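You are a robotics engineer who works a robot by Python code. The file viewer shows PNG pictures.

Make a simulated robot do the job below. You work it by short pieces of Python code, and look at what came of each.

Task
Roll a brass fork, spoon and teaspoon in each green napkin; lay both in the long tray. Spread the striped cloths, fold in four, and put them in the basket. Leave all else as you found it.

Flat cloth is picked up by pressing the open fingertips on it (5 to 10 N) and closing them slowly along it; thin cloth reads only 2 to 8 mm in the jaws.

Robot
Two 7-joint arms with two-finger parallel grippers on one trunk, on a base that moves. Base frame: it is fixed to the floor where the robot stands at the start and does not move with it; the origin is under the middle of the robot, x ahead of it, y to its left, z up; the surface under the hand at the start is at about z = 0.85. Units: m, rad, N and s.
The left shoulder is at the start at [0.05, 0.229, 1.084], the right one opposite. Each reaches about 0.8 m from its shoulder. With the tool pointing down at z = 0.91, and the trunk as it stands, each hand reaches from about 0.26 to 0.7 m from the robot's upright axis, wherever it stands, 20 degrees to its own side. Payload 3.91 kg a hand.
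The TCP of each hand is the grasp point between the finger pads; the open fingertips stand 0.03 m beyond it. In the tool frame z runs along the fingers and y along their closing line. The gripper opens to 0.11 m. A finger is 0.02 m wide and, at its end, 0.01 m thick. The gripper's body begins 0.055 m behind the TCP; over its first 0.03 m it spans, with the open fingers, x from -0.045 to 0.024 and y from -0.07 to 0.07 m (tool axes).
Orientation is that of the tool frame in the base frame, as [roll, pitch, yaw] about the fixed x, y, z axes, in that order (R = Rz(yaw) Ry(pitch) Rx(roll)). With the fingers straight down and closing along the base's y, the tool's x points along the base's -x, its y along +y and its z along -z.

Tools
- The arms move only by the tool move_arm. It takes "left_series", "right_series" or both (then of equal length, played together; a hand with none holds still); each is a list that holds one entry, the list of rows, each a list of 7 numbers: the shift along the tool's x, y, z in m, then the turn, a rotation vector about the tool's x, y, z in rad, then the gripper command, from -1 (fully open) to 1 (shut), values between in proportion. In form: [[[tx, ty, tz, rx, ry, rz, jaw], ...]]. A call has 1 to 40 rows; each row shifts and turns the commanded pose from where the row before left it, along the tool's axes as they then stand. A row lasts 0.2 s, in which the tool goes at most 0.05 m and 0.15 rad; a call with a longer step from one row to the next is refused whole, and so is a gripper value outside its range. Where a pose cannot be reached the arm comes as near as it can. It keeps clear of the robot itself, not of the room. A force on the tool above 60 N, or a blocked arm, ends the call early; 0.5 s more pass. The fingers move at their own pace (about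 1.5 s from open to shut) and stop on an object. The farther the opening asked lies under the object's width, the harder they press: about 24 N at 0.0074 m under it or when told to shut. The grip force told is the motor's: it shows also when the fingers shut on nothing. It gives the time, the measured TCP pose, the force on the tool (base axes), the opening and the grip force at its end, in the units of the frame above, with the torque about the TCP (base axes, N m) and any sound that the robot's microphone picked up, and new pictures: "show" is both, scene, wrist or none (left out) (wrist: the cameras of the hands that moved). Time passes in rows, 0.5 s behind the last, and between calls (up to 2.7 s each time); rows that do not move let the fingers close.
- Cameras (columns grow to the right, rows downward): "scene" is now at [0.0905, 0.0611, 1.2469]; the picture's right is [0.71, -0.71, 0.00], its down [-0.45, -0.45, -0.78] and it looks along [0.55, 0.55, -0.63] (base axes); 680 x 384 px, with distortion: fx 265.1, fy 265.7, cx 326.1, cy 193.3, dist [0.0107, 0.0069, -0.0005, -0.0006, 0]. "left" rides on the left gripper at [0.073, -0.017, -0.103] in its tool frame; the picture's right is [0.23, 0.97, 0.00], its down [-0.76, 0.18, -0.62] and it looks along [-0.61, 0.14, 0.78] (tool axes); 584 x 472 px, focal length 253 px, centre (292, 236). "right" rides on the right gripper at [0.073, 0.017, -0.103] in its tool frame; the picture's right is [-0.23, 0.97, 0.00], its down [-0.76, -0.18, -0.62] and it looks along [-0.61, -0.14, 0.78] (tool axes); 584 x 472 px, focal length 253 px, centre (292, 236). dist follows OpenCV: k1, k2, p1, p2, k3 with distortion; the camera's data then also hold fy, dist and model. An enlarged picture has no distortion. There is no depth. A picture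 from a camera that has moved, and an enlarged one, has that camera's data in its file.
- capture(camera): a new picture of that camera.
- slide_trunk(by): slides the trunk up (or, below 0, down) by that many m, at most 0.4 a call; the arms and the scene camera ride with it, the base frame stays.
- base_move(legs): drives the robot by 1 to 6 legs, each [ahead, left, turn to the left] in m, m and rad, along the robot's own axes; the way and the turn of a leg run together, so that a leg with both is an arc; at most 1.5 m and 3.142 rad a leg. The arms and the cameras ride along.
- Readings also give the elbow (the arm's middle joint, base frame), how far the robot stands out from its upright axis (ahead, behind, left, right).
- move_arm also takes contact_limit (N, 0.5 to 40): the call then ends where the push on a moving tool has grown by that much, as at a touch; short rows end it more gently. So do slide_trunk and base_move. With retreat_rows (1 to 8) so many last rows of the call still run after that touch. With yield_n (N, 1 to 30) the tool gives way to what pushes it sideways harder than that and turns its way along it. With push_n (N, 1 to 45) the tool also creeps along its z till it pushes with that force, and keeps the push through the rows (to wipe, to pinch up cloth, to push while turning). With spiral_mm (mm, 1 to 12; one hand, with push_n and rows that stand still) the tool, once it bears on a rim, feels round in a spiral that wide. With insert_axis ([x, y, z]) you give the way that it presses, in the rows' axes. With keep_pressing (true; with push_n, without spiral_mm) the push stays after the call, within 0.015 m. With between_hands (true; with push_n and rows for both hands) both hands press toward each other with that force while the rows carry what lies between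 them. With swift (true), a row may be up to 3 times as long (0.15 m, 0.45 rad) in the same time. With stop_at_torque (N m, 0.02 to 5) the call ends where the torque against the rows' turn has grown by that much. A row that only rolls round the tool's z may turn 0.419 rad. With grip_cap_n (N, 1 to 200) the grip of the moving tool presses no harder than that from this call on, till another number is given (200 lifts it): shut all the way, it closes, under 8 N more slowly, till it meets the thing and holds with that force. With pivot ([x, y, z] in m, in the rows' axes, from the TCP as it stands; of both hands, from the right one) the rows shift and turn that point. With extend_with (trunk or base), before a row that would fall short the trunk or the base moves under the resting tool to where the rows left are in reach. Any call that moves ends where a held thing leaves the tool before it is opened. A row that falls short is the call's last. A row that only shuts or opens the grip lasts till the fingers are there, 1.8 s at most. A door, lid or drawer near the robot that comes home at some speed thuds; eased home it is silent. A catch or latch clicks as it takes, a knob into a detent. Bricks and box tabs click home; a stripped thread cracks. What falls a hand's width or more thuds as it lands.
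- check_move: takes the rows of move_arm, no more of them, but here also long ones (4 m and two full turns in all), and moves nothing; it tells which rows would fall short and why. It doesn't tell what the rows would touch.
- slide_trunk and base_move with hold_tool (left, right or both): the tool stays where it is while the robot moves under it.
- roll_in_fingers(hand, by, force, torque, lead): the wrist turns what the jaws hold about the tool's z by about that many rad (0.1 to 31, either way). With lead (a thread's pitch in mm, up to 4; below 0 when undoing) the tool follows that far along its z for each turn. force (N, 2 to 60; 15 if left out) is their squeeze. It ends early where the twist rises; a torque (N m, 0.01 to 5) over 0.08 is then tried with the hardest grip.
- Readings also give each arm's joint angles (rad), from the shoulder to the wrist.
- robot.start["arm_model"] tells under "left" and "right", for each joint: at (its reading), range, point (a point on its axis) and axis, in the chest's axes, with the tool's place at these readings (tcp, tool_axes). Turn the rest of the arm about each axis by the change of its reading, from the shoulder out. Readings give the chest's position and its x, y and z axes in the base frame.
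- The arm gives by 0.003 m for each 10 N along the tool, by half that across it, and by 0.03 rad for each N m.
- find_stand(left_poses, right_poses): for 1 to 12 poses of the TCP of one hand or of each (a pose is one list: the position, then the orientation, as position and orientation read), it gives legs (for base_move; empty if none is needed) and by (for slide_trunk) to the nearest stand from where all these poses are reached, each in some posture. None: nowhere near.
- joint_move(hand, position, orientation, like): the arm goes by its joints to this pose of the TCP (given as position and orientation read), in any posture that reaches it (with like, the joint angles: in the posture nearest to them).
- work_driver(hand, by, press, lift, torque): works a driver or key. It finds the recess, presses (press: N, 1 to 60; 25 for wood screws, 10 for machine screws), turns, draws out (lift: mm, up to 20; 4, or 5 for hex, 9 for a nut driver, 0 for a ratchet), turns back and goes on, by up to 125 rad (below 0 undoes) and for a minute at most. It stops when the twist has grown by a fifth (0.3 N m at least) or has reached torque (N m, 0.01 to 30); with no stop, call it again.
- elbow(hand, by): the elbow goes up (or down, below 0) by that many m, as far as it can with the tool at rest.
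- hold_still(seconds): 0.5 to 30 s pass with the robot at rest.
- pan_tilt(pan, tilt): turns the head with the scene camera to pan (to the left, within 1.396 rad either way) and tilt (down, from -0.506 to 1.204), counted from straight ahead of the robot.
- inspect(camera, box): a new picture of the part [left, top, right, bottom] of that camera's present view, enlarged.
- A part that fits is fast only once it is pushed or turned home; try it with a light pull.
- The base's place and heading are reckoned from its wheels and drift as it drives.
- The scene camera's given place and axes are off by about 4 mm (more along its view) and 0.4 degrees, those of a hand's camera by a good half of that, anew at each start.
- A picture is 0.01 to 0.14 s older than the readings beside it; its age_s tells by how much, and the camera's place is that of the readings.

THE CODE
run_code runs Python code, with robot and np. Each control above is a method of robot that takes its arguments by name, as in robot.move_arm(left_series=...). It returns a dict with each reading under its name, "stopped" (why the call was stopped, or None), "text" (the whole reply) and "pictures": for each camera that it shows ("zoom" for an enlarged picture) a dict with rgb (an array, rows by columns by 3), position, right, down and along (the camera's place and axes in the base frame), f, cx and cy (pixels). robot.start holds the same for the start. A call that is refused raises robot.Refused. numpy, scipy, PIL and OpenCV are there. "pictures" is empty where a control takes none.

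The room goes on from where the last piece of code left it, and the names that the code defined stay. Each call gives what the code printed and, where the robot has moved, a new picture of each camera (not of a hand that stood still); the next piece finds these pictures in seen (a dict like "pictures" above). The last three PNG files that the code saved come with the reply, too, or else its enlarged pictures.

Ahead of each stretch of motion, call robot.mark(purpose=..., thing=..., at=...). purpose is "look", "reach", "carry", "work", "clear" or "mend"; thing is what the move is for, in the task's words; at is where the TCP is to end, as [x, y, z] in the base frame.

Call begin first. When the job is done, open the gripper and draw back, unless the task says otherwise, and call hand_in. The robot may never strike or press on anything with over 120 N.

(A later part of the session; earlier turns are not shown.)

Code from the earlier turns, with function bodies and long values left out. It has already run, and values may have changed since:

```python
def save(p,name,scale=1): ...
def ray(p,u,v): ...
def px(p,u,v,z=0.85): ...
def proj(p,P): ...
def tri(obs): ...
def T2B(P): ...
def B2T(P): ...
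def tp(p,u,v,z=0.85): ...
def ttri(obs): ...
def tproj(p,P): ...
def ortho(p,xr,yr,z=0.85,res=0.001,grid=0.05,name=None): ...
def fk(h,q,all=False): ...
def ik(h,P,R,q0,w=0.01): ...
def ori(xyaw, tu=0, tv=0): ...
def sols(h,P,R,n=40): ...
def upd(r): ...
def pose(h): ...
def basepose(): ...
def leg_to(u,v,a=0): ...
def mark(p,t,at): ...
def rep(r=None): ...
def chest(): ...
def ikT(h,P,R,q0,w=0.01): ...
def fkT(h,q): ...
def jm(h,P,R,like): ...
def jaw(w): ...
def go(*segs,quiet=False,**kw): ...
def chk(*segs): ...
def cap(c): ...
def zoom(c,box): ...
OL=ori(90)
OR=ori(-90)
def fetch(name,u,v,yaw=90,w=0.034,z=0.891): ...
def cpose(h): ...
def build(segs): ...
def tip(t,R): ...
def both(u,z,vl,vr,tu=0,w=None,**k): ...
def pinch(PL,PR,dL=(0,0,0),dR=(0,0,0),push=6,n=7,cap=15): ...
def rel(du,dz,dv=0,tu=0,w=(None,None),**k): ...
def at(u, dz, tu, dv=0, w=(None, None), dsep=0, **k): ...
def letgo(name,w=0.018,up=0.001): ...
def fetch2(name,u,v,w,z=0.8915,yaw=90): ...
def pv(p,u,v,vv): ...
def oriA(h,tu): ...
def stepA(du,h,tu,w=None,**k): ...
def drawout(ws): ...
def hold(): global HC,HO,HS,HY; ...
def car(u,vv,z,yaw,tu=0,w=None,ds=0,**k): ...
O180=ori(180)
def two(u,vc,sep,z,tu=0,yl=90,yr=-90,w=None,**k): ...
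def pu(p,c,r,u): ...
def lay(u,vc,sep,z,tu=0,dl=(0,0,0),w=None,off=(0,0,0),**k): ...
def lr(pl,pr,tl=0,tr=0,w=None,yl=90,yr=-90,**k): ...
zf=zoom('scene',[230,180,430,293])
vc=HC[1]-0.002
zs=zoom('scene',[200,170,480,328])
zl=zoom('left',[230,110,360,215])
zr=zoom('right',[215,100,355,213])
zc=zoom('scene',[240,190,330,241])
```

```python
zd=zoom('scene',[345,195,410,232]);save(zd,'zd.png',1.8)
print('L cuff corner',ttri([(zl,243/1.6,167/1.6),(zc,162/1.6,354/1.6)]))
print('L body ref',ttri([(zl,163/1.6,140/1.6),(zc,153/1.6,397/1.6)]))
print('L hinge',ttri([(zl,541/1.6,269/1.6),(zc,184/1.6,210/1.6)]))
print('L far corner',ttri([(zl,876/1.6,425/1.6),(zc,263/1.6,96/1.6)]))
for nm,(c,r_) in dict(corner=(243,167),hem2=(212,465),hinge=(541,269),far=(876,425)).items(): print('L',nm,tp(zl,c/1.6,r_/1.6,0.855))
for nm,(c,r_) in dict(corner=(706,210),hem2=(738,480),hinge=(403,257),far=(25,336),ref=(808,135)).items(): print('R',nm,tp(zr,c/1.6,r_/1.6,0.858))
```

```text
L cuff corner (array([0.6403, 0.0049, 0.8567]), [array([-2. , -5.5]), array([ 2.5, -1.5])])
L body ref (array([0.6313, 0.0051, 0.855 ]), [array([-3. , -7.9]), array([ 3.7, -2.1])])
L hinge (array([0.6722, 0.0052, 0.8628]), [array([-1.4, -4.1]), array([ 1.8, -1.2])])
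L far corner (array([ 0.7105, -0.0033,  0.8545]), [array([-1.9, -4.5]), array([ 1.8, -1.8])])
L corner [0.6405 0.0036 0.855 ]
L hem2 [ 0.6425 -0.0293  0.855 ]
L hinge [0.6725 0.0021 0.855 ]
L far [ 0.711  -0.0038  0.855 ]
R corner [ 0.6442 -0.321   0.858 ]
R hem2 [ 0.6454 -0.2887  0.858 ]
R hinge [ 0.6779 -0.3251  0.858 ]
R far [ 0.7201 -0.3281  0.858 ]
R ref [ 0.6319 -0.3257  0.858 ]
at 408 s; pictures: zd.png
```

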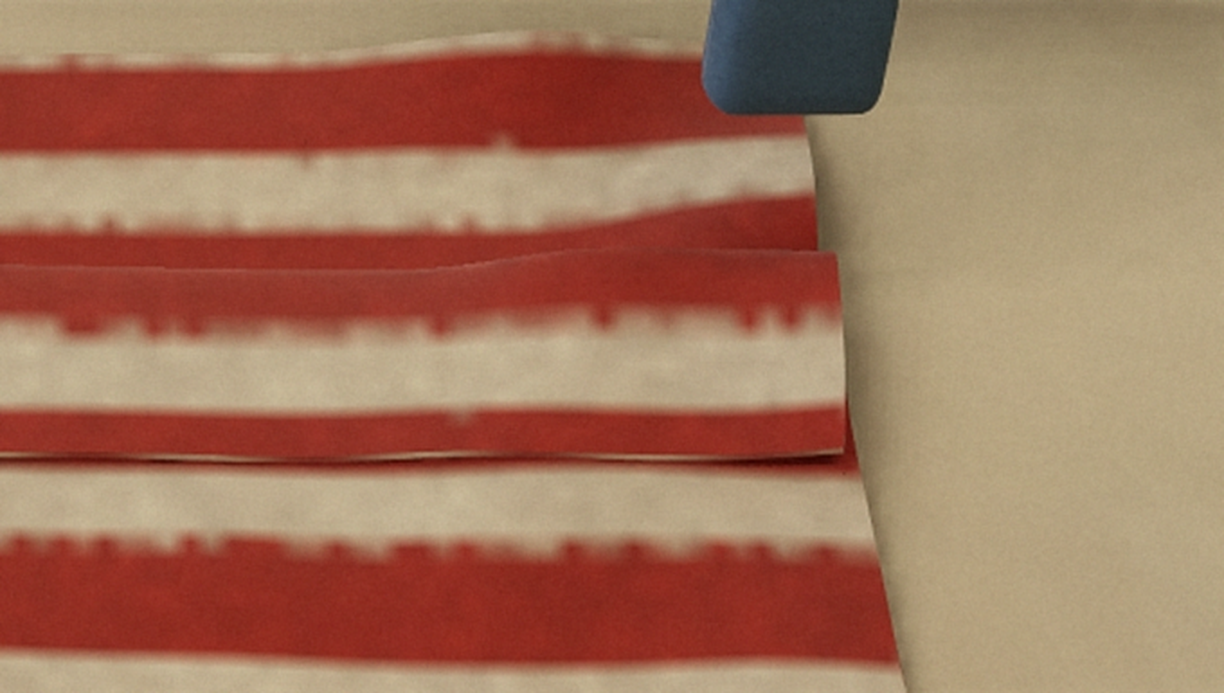

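```python
mark('work','red striped cloth',(0.678,-0.012,0.883))
go(dict(L=((0.6775,-0.012,0.90),OL,0.082),R=((0.681,-0.305,0.904),OR,0.082),n=5),dict(L=((0.6775,-0.012,0.886),OL,0.082),R=((0.681,-0.305,0.890),OR,0.082),n=2),quiet=True)
go(dict(L=(None,),R=(None,),n=5),push_n=2.5)
zl=zoom('left',[140,120,300,249]);save(zl,'zl.png',1.2);zr=zoom('right',[280,110,440,239]);save(zr,'zr.png',1.2)
```

```text
left [ 0.6768 -0.0114  0.8804] xyaw 90 z [-0. -0. -1.] w 0.0825 g 0.1 F [-0.3 -0.2  0. ] q [ 1.38  0.5  -1.76  1.32  1.47 -1.25 -0.72]
right [ 0.6814 -0.3046  0.8863] xyaw -90 z [-0. -0. -1.] w 0.0818 g 0.1 F [ 0.1 -0.9  4. ] q [ 1.47  0.42 -1.91  1.29  1.59 -1.19 -0.69]
  > left joints allow a turn about the tool's z of: [2.269, -3.665]
  > right joints allow a turn about the tool's z of: [3.665, -2.269]
at 412 s; pictures: scene, right, left, zl.png, zr.png
```

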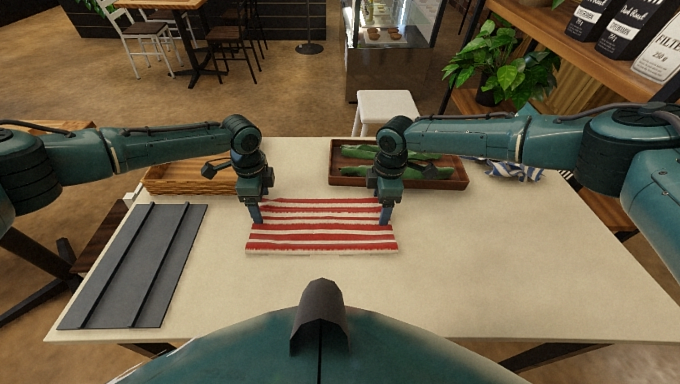

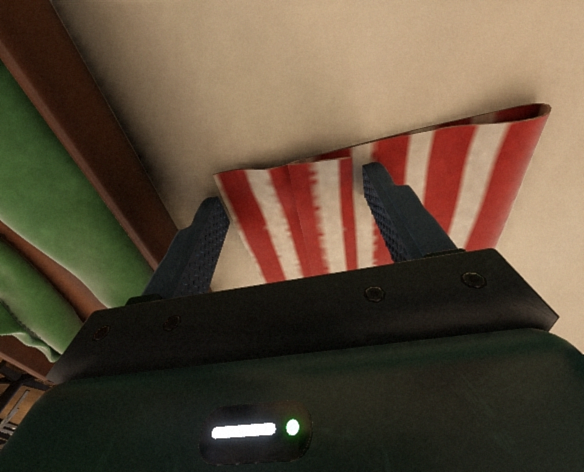

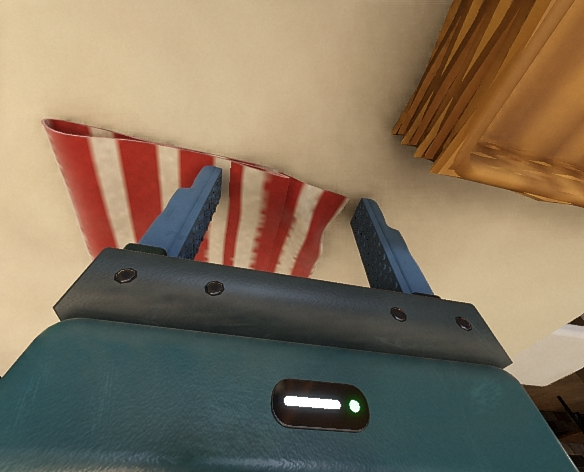

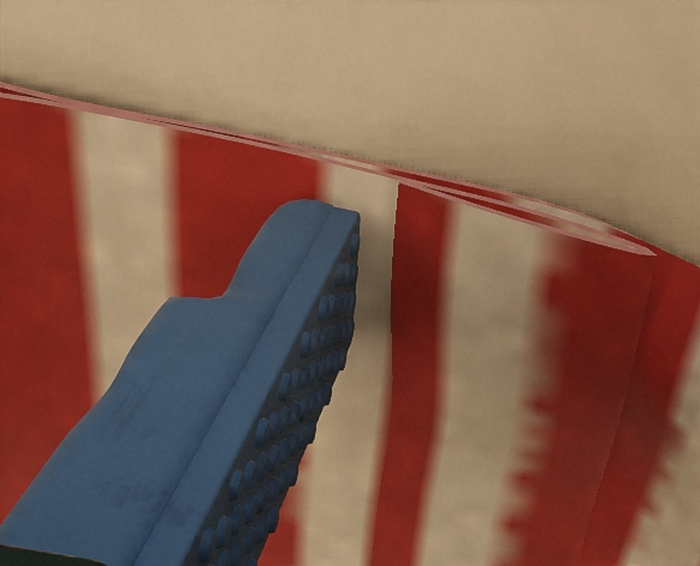

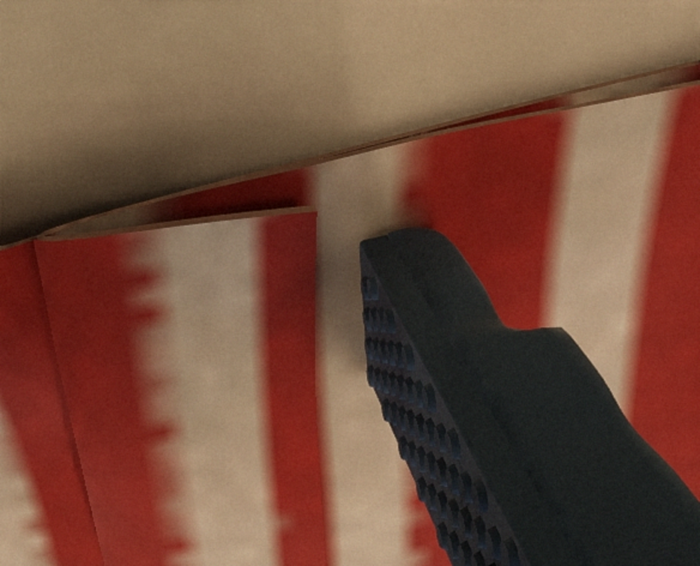

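```python
go(dict(L=(None,),n=3),push_n=2.5)
a,_=pose('left');b,_=pose('right');zl0,zr0=a[2],b[2]
go(dict(L=((a[0],a[1],zl0+0.001),OL),R=((b[0],b[1],zr0+0.0011),OR),n=2),dict(L=((a[0]+0.008,a[1],zl0+0.001),OL),R=((b[0]+0.008,b[1],zr0+0.0011),OR),n=4))
zl=zoom('left',[140,120,300,249]);save(zl,'zl.png',1.2);zr=zoom('right',[280,110,440,239]);save(zr,'zr.png',1.2)
```

```text
left [ 0.6767 -0.0117  0.879 ] xyaw 90 z [-0. -0. -1.] w 0.0821 g 0.1 F [0.2 0.2 2.6] q [ 1.37  0.5  -1.76  1.32  1.47 -1.26 -0.72]
right [ 0.6814 -0.3046  0.8863] xyaw -90 z [-0. -0. -1.] w 0.0818 g 0.1 F [ 0.3 -1.   4.6] q [ 1.47  0.42 -1.91  1.28  1.59 -1.19 -0.69]
  > left joints allow a turn about the tool's z of: [2.269, -3.665]
left [ 0.6842 -0.0121  0.8795] xyaw 90 z [ 0.    0.01 -1.  ] w 0.0825 g 0.4 F [-0.6  0.   0.9] q [ 1.37  0.48 -1.75  1.28  1.47 -1.26 -0.73]
right [ 0.6886 -0.3051  0.887 ] xyaw -90 z [ 0. -0. -1.] w 0.0818 g 0.3 F [-0.3 -0.1 -0.1] q [ 1.47  0.4  -1.9   1.25  1.6  -1.2  -0.71]
  > left joints allow a turn about the tool's z of: [2.269, -3.665]
  > right joints allow a turn about the tool's z of: [3.665, -2.269]
at 414 s; pictures: scene, right, left, zl.png, zr.png
```

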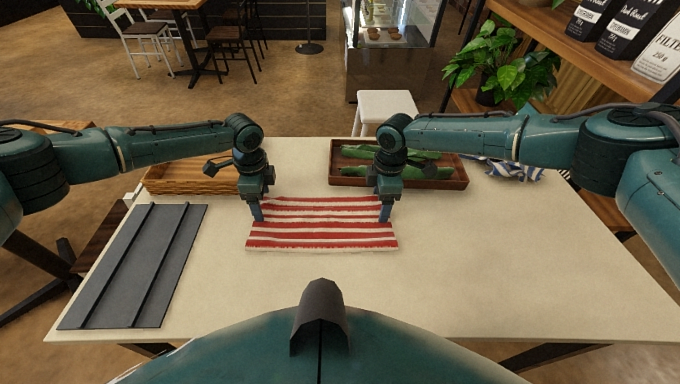

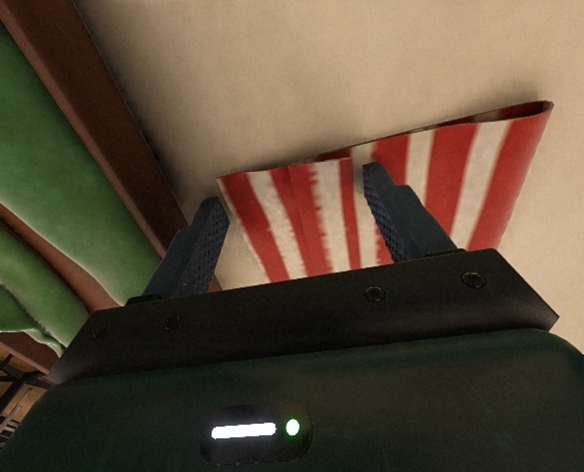

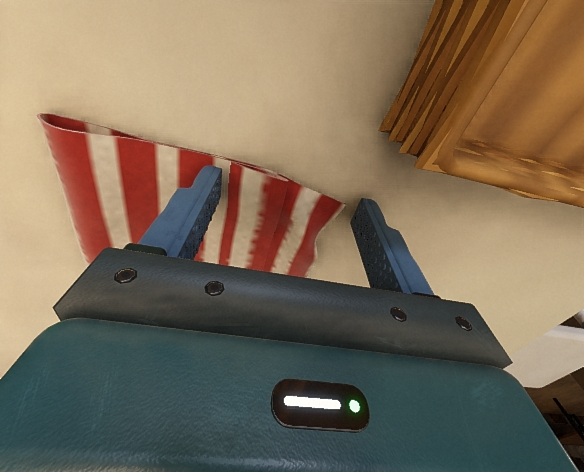

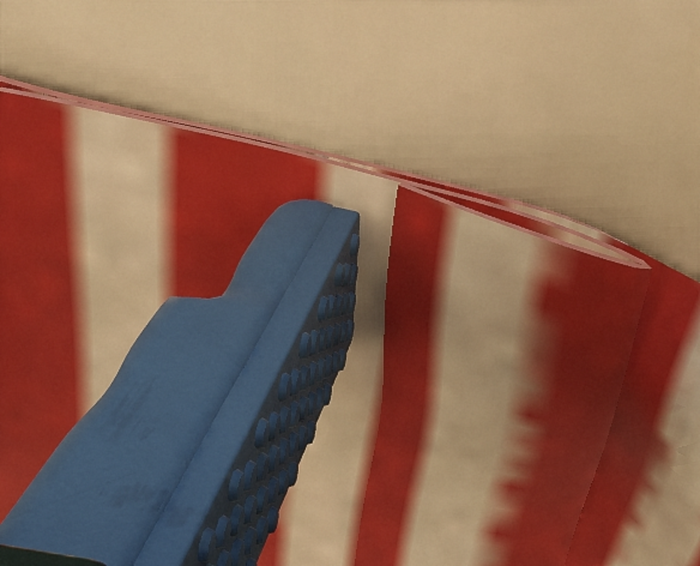

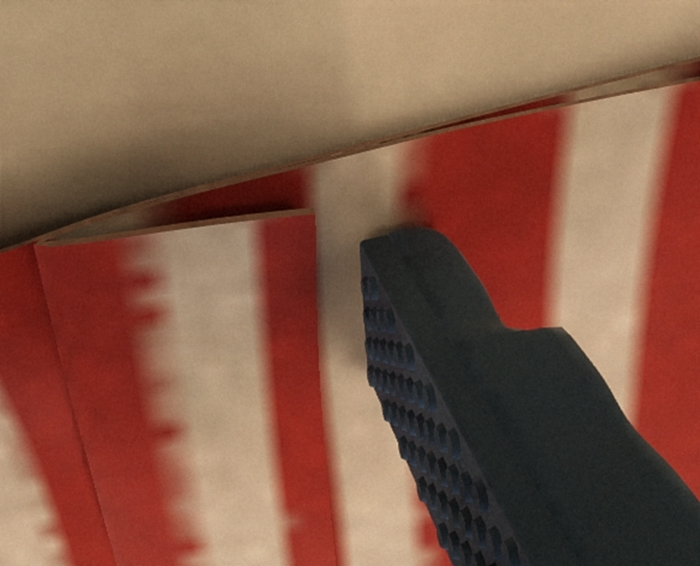

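```python
a,_=pose('left');b,_=pose('right')
go(dict(L=((a[0],a[1],a[2]+0.0012),OL),R=((b[0],b[1],b[2]+0.0010),OR),n=3),dict(L=(None,None,0.069),R=(None,None,0.069),n=4,ramp=True))
zl=zoom('left',[150,120,310,249]);save(zl,'zl.png',1.2);zr=zoom('right',[270,110,430,239]);save(zr,'zr.png',1.2)
```

```text
left [ 0.6852 -0.0116  0.8806] xyaw 90 z [-0. -0. -1.] w 0.0696 g 0.0 F [-0.5 -0.1 -0.2] q [ 1.37  0.48 -1.75  1.28  1.48 -1.26 -0.75]
right [ 0.689  -0.3052  0.8877] xyaw -90 z [ 0.    0.01 -1.  ] w 0.0681 g 0.4 F [ 0.  -0.2 -0.5] q [ 1.47  0.41 -1.89  1.25  1.6  -1.19 -0.72]
  > left joints allow a turn about the tool's z of: [2.269, -3.665]
  > right joints allow a turn about the tool's z of: [3.665, -2.269]
at 417 s; pictures: scene, right, left, zl.png, zr.png
```

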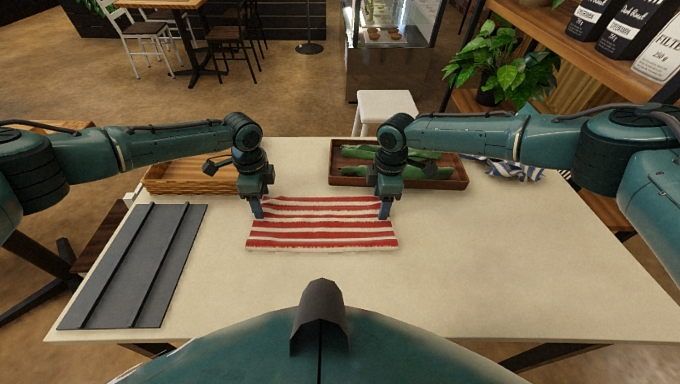

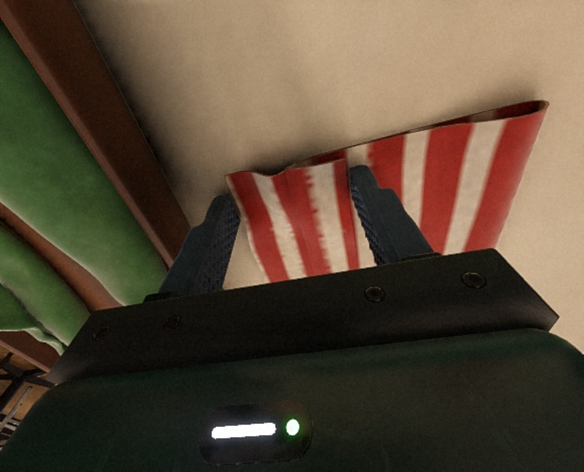

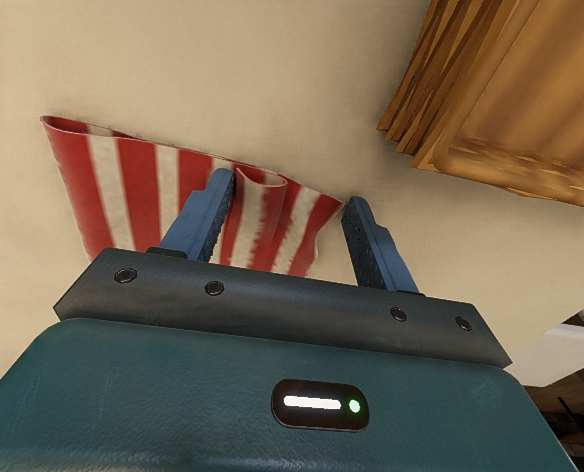

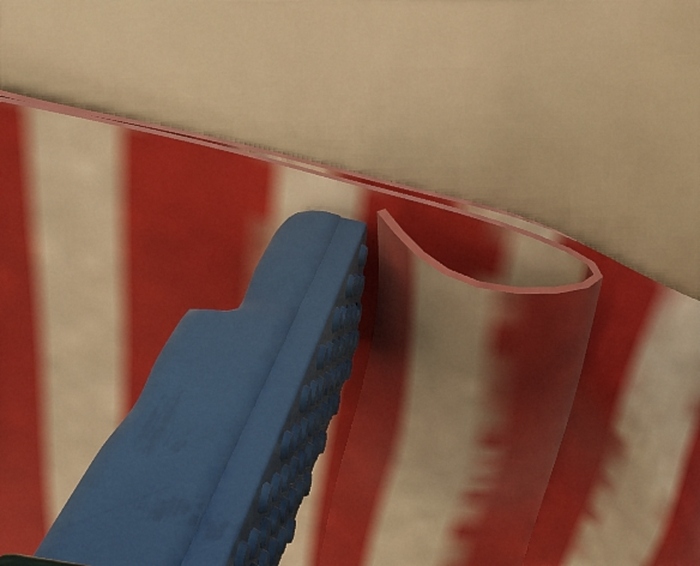

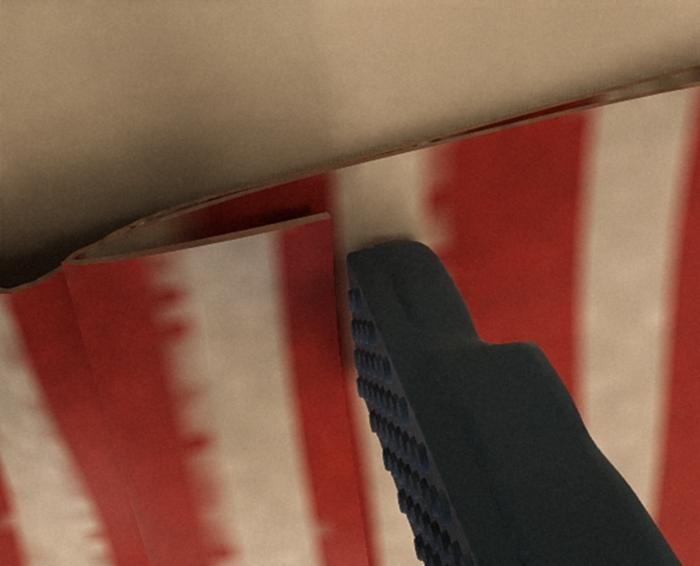

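```python
a,_=cpose('left');b,_=cpose('right');w0=0.069
def st(N,F,dz,n=2,exl=0.0):
    return dict(L=(a+[(N+F)/2+exl,0,dz],OL,w0+F-N),R=(b+[(N+F)/2,0,dz],OR,w0+F-N),n=n,ramp=True)
go(st(0.006,0.006,0.0,3,-0.003),st(0.009,0.008,0.005,2,-0.003),st(0.014,0.008,0.011,2,-0.002),st(0.022,0.008,0.016),st(0.034,0.008,0.017),st(0.046,0.008,0.014),st(0.055,0.008,0.011))
zs=zoom('scene',[200,170,480,328]);o=ortho(zs,(0.45,0.78),(-0.40,0.08),z=0.854,res=0.0005,name='o.png')
zl=zoom('left',[170,110,380,280]);save(zl,'zl.png',1.2);zr=zoom('right',[200,100,410,270]);save(zr,'zr.png',1.2)
```

```text
left [ 0.7165 -0.0114  0.8914] xyaw 90 z [ 0.  0. -1.] w 0.0218 g 0.1 F [-0.2 -0.  -0.1] q [ 1.38  0.4  -1.71  1.11  1.5  -1.3  -0.84]
right [ 0.7209 -0.3051  0.8982] xyaw -90 z [-0. -0. -1.] w 0.0218 g 0.1 F [ 0.3  0.1 -0.6] q [ 1.46  0.33 -1.85  1.06  1.63 -1.24 -0.83]
  > left joints allow a turn about the tool's z of: [2.094, -3.84]
  > right joints allow a turn about the tool's z of: [3.84, -2.094]
at 420 s; pictures: scene, right, left, o.png, zl.png, zr.png
```

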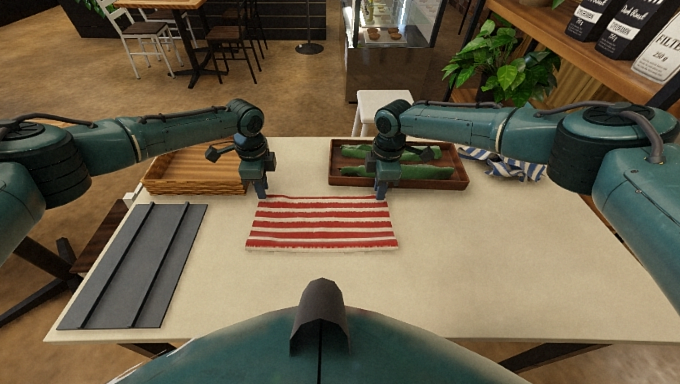

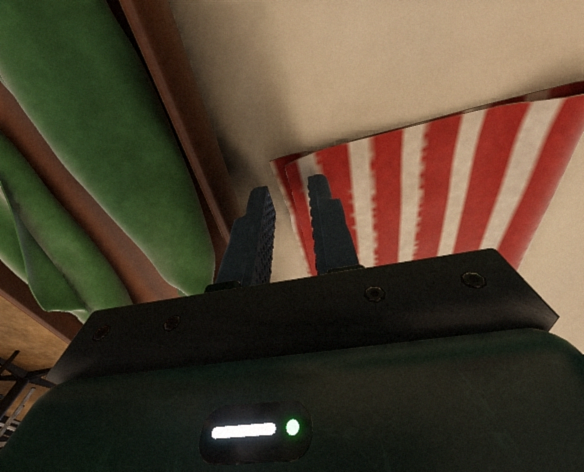

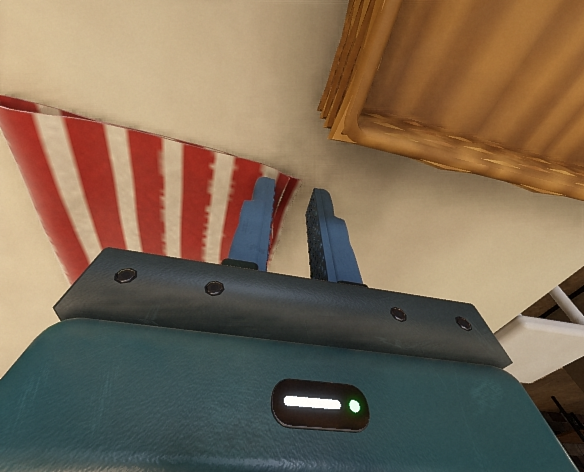

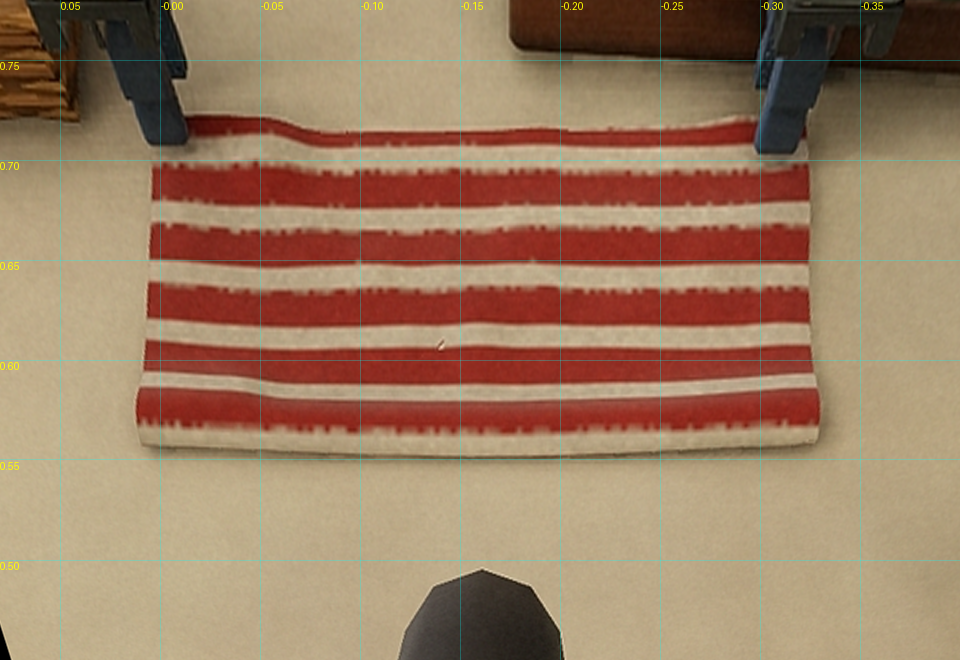

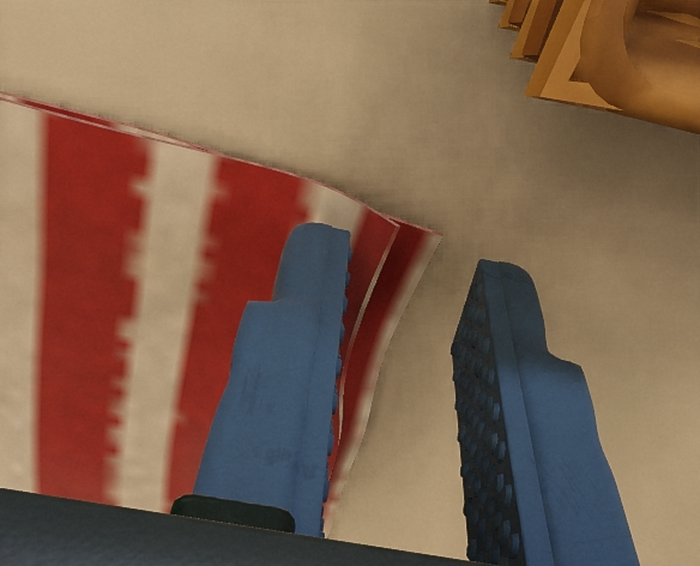

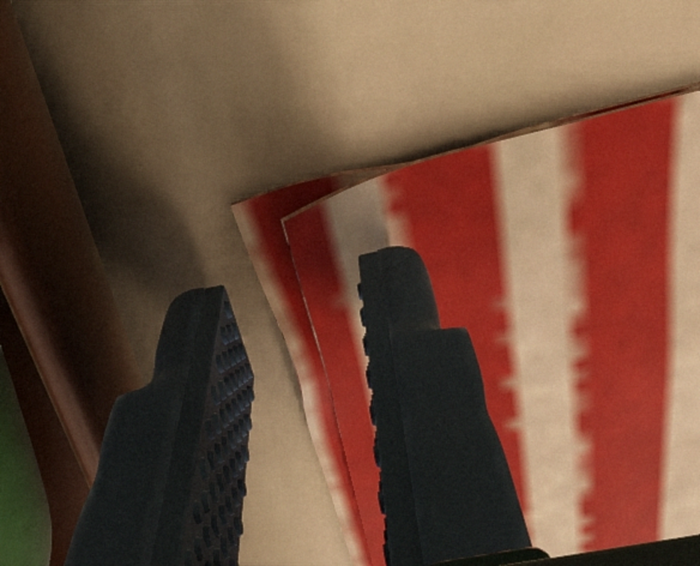

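```python
mark('reach','red striped cloth',(0.635,-0.16,0.882))
go(dict(L=((0.712,-0.015,0.925),OL,0.03),R=((0.712,-0.31,0.935),OR,0.03),n=2),dict(L=((0.675,-0.08,0.945),ori(130),0.064),R=((0.66,-0.38,0.99),OR,0.03),n=5),dict(L=((0.635,-0.16,0.935),O180,0.064),R=((0.60,-0.44,1.02),OR,0.03),n=7))
l=cap('left');o=ortho(l,(0.52,0.76),(-0.38,0.06),z=0.853,res=0.0005,name='ol.png')
zs=zoom('scene',[200,170,480,328]);o=ortho(zs,(0.5,0.78),(-0.40,0.08),z=0.854,res=0.0005,name='o.png')
```

```text
left [ 0.6341 -0.1605  0.9354] xyaw 180 z [-0.  0. -1.] w 0.064 g 0.1 F [-0.3 -0.3  0. ] q [ 1.43  0.21 -1.68  1.37  1.46 -1.41  1.18]
right [ 0.5987 -0.4403  1.0206] xyaw -90 z [ 0. -0. -1.] w 0.03 g 0.1 F [-0.  -0.1 -0.4] q [ 1.78  0.99 -1.87  1.84  1.64 -1.42 -0.74]
  > left joints allow a turn about the tool's z of: [4.189, -1.745]
  > right joints allow a turn about the tool's z of: [3.665, -2.269]
at 423 s; pictures: scene, right, left, ol.png, o.png
```

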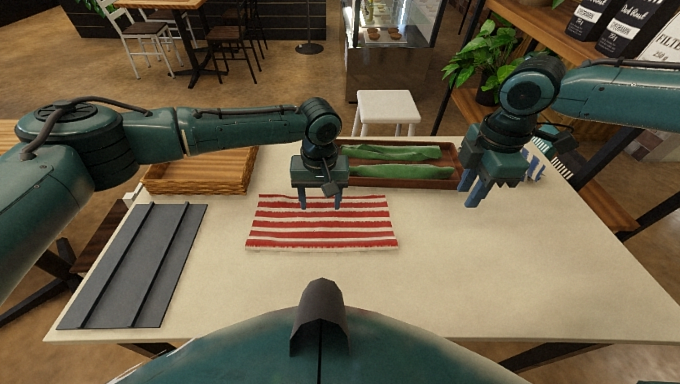

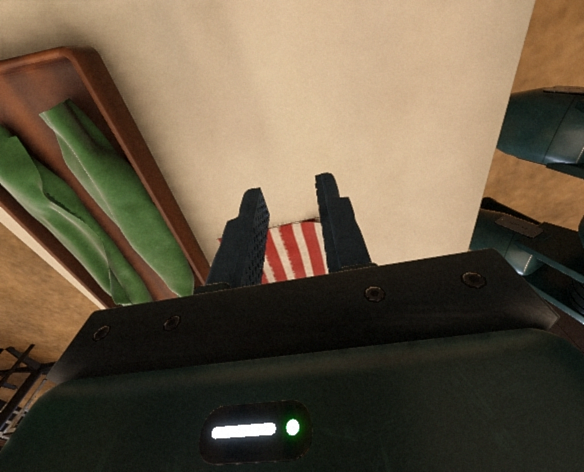

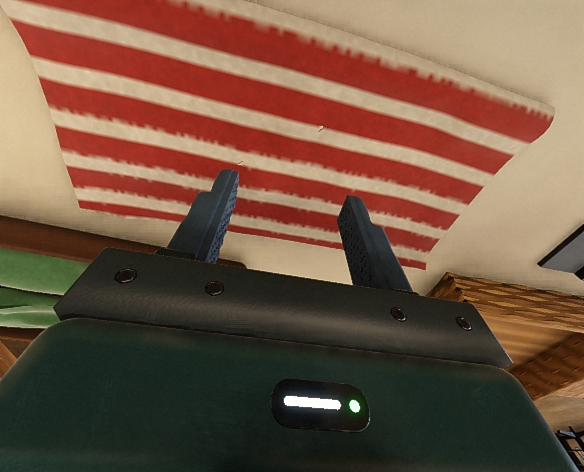

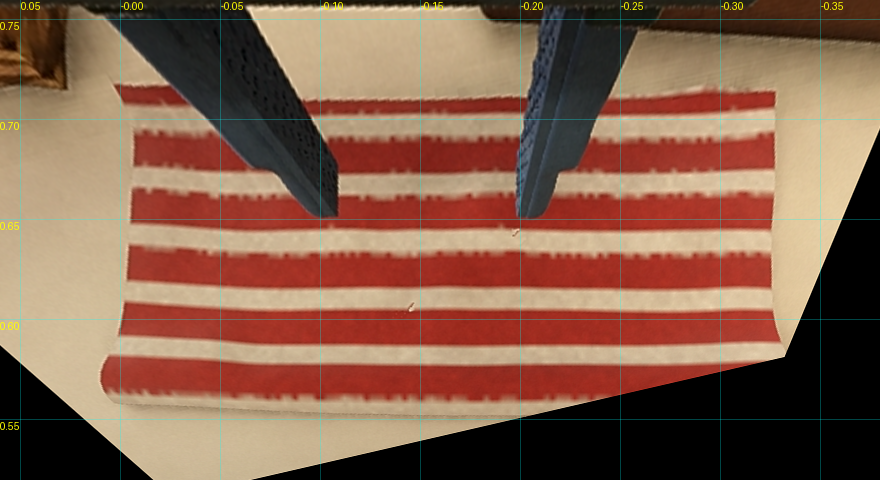

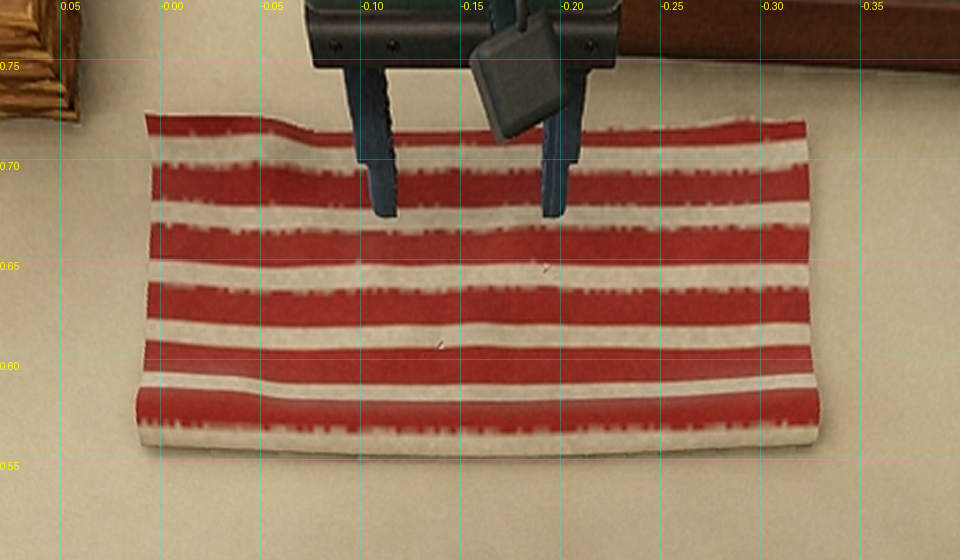

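```python
go(dict(L=((0.629,-0.165,0.892),O180,0.064),n=3),quiet=True)
pinch(np.array((0.629,-0.165,0.884)),None,push=8,n=15,cap=22)
zs=zoom('scene',[220,170,430,289]);save(zs,'zs.png',1.6)
```

```text
left [ 0.6295 -0.1654  0.8788] xyaw -180 z [ 0.   -0.01 -1.  ] w 0.0133 g 15.1 F [-0.8  1.3  7.5] q [ 1.34  0.18 -1.74  1.3   1.4  -1.31  1.18]
right [ 0.5986 -0.44    1.021 ] xyaw -90 z [ 0. -0. -1.] w 0.03 g 0.1 F [-0.  -0.4 -0.5] q [ 1.78  0.98 -1.87  1.84  1.64 -1.42 -0.74]
  > left joints allow a turn about the tool's z of: [4.189, -2.618]
at 432 s; pictures: scene, left, zs.png
```

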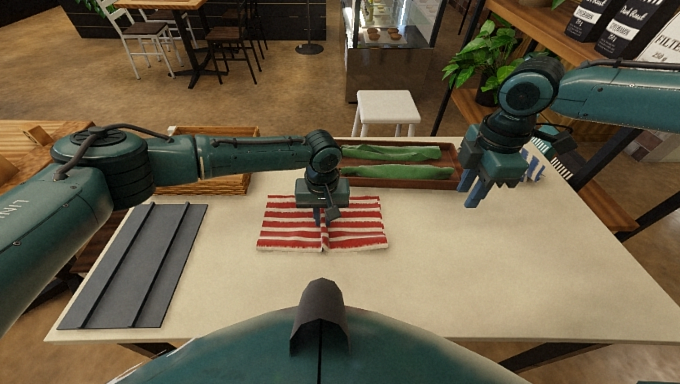

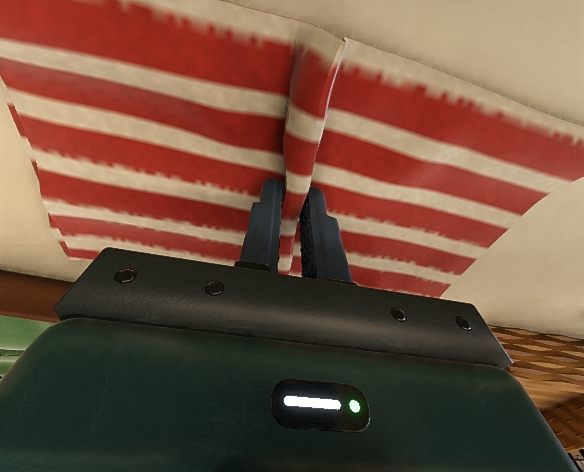

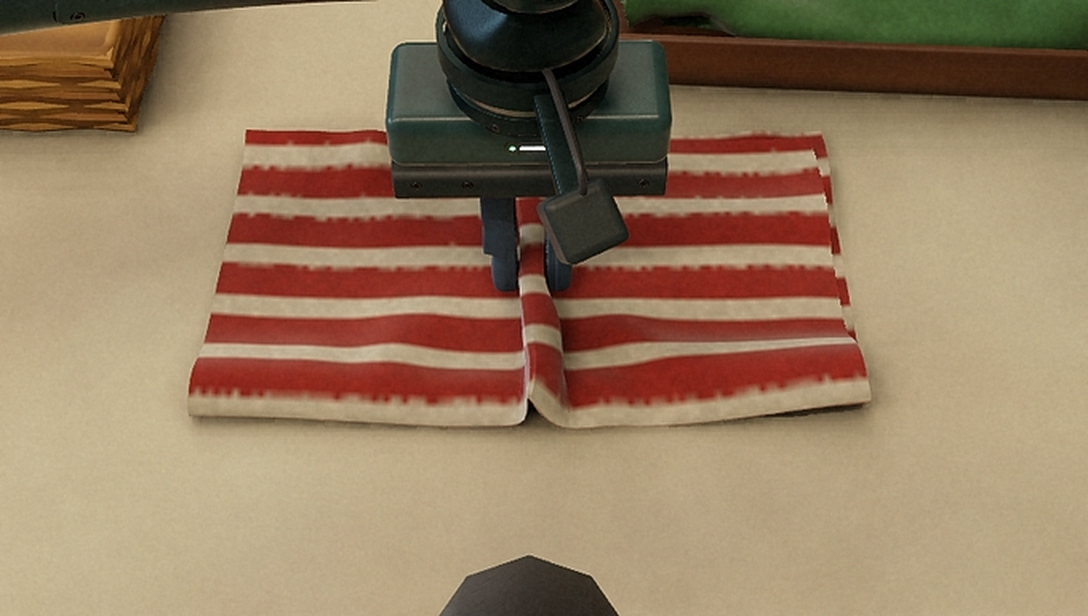

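```python
mark('work','red striped cloth',(0.63,-0.165,1.04))
go(dict(L=((0.6295,-0.165,0.883),O180,0.0),n=3),dict(L=(None,),n=3),grip_cap_n=200)
zl=zoom('left',[210,100,390,280]);save(zl,'zl.png',1.3)
```

```text
left [ 0.6287 -0.1656  0.8817] xyaw 180 z [ 0.  0. -1.] w 0.0111 g 22.1 F [-0.2 -0.2  0.5] q [ 1.34  0.18 -1.74  1.31  1.4  -1.32  1.18]
right [ 0.5993 -0.44    1.0207] xyaw -90 z [ 0. -0. -1.] w 0.03 g 0.1 F [-0.1 -0.1 -0.7] q [ 1.78  0.98 -1.87  1.84  1.64 -1.42 -0.74]
  > left joints allow a turn about the tool's z of: [4.189, -2.618]
at 434 s; pictures: scene, left, zl.png
```

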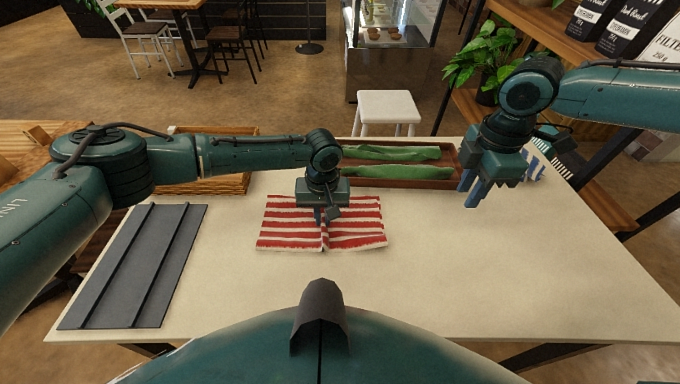

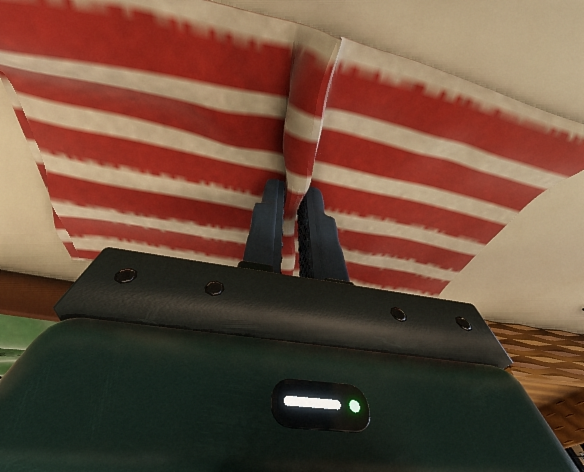

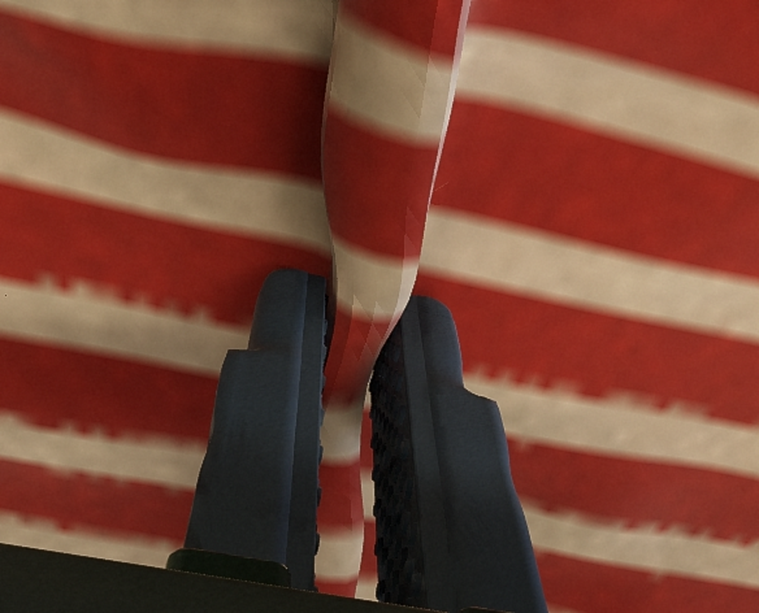

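```python
go(dict(L=((0.629,-0.165,0.925),O180,0.0),n=6))
zs=zoom('scene',[220,160,430,279]);save(zs,'zs.png',1.6)
zr=zoom('right',[200,170,380,316]);save(zr,'zr.png',1.2)
```

```text
left [ 0.6298 -0.1651  0.9247] xyaw 180 z [ 0.  0. -1.] w 0.0078 g 22.9 F [-0.4 -0.1 -0.3] q [ 1.4   0.2  -1.69  1.37  1.44 -1.4   1.19]
right [ 0.5992 -0.44    1.0205] xyaw -90 z [ 0. -0. -1.] w 0.03 g 0.0 F [-0.2 -0.2 -0.7] q [ 1.78  0.98 -1.87  1.84  1.64 -1.42 -0.74]
  > left joints allow a turn about the tool's z of: [4.189, -1.745]
at 436 s; pictures: scene, left, zs.png, zr.png
```

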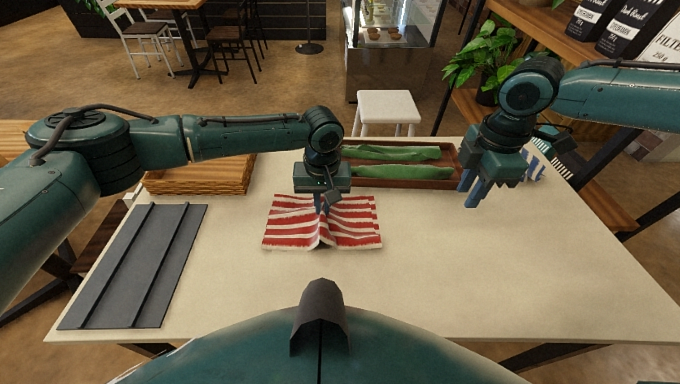

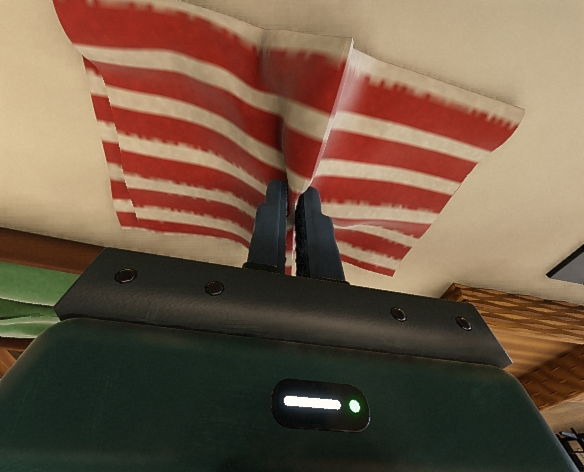

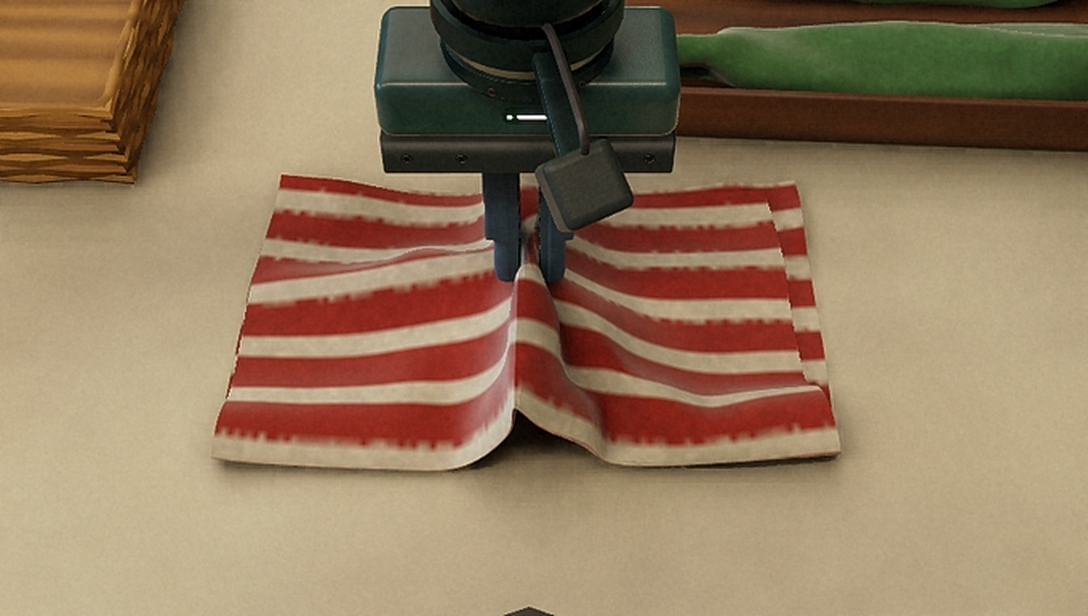

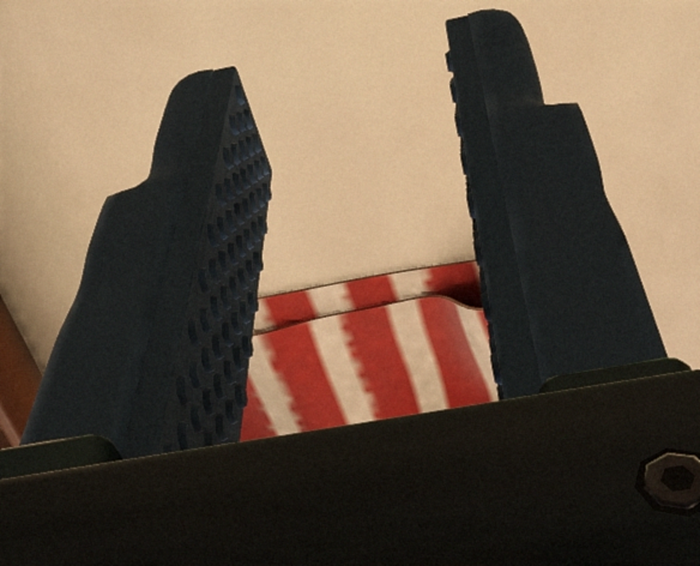

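```python
go(dict(L=((0.629,-0.165,1.045),O180,0.0),n=8),dict(L=(None,),n=2))
zs=zoom('scene',[230,140,420,260]);save(zs,'zs.png',1.6)
zr=zoom('right',[120,130,480,330]);save(zr,'zr.png',1.2)
```

```text
left [ 0.6282 -0.1648  1.0447] xyaw 180 z [ 0.  0. -1.] w 0.0078 g 23.2 F [-0.4 -0.5 -0.3] q [ 1.59  0.22 -1.56  1.44  1.59 -1.59  1.22]
right [ 0.5993 -0.44    1.0204] xyaw -90 z [ 0. -0. -1.] w 0.03 g 0.1 F [ 0.2 -0.4 -0.7] q [ 1.78  0.98 -1.87  1.84  1.64 -1.42 -0.74]
  > left joints allow a turn about the tool's z of: [4.189, -1.745]
at 438 s; pictures: scene, left, zs.png, zr.png
```

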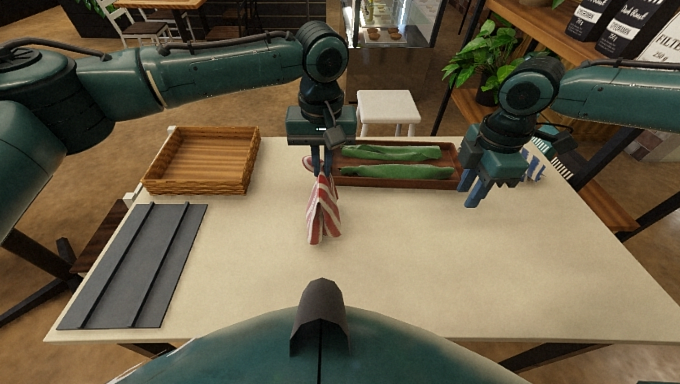

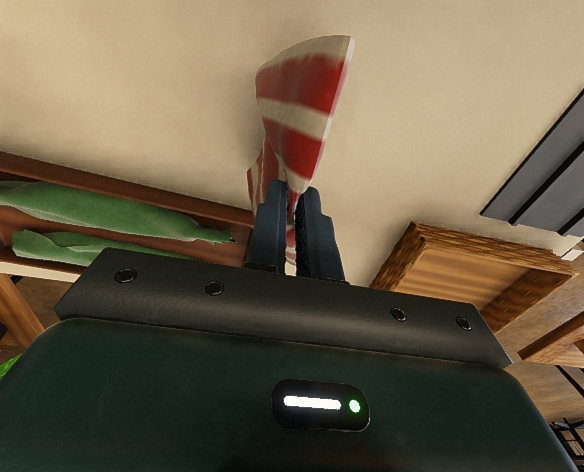

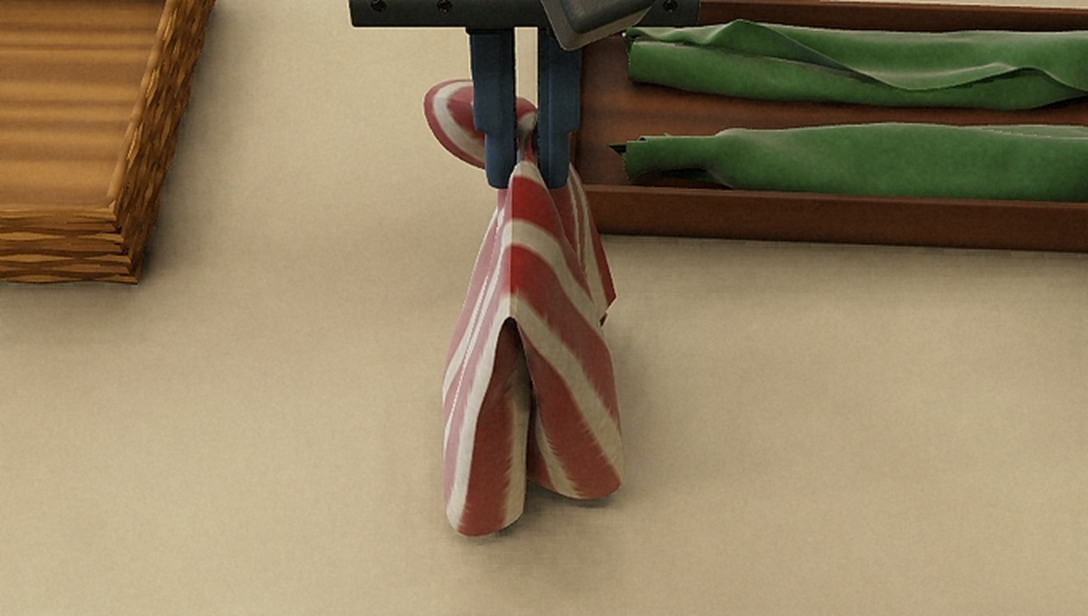

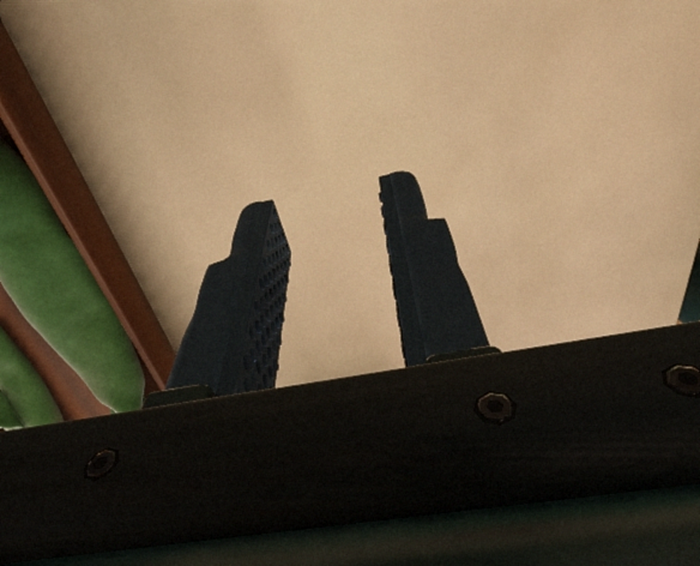

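```python
zb=zoom('scene',[125,112,285,205]);save(zb,'zb.png',2)
zl=zoom('left',[360,190,584,371]);save(zl,'zl.png',1.8)
bp=basepose()
for bu,bv in ((0.15,-0.17),(0.20,-0.05),(0.21,0.0)):
  off=np.array((bp[0]-bu,bp[1]-bv,0))
  for tu in (0,10):
    Rt=ori(180,tu);Re=ori(180,tu,-12)
    print(bu,bv,tu);chk(dict(L=(tip(np.array((0.825,0.05,1.02))+off,Rt),Rt),n=8),dict(L=(tip(np.array((0.825,0.13,0.95))+off,Rt),Rt),n=4),dict(L=(tip(np.array((0.825,0.215,0.868))+off,Re),Re),n=4))
```

```text
0.15 -0.17 0
16 left hand would fall short: row 8, 12, 13, 14, 15, 16 (row 8: joint 4 at its end (1 is at the shoulder); short by 0.022 m and 0.0 rad; no clear posture reaches the last pose from here; it does with the base 0.1 m ahead and 0.0 to the left and the trunk moved by -0.15; with extend_with the robot looks for a place from which the rows are in reach)
0.15 -0.17 10
16 left hand would fall short: row 15, 16 (row 15: the arm is stretched; short by 0.028 m and 0.052 rad; no clear posture reaches the last pose from here; it does with the base 0.1 m ahead and 0.0 to the left; it does with the tool turned by [0.471, -0.192, 0.14] rad about the base axes; with extend_with the robot looks for a place from which the rows are in reach)
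0.2 -0.05 0
16 every row is in reach
0.2 -0.05 10
16 every row is in reach
0.21 0.0 0
16 every row is in reach
0.21 0.0 10
16 every row is in reach
at 438 s; pictures: scene, zb.png, zl.png
```

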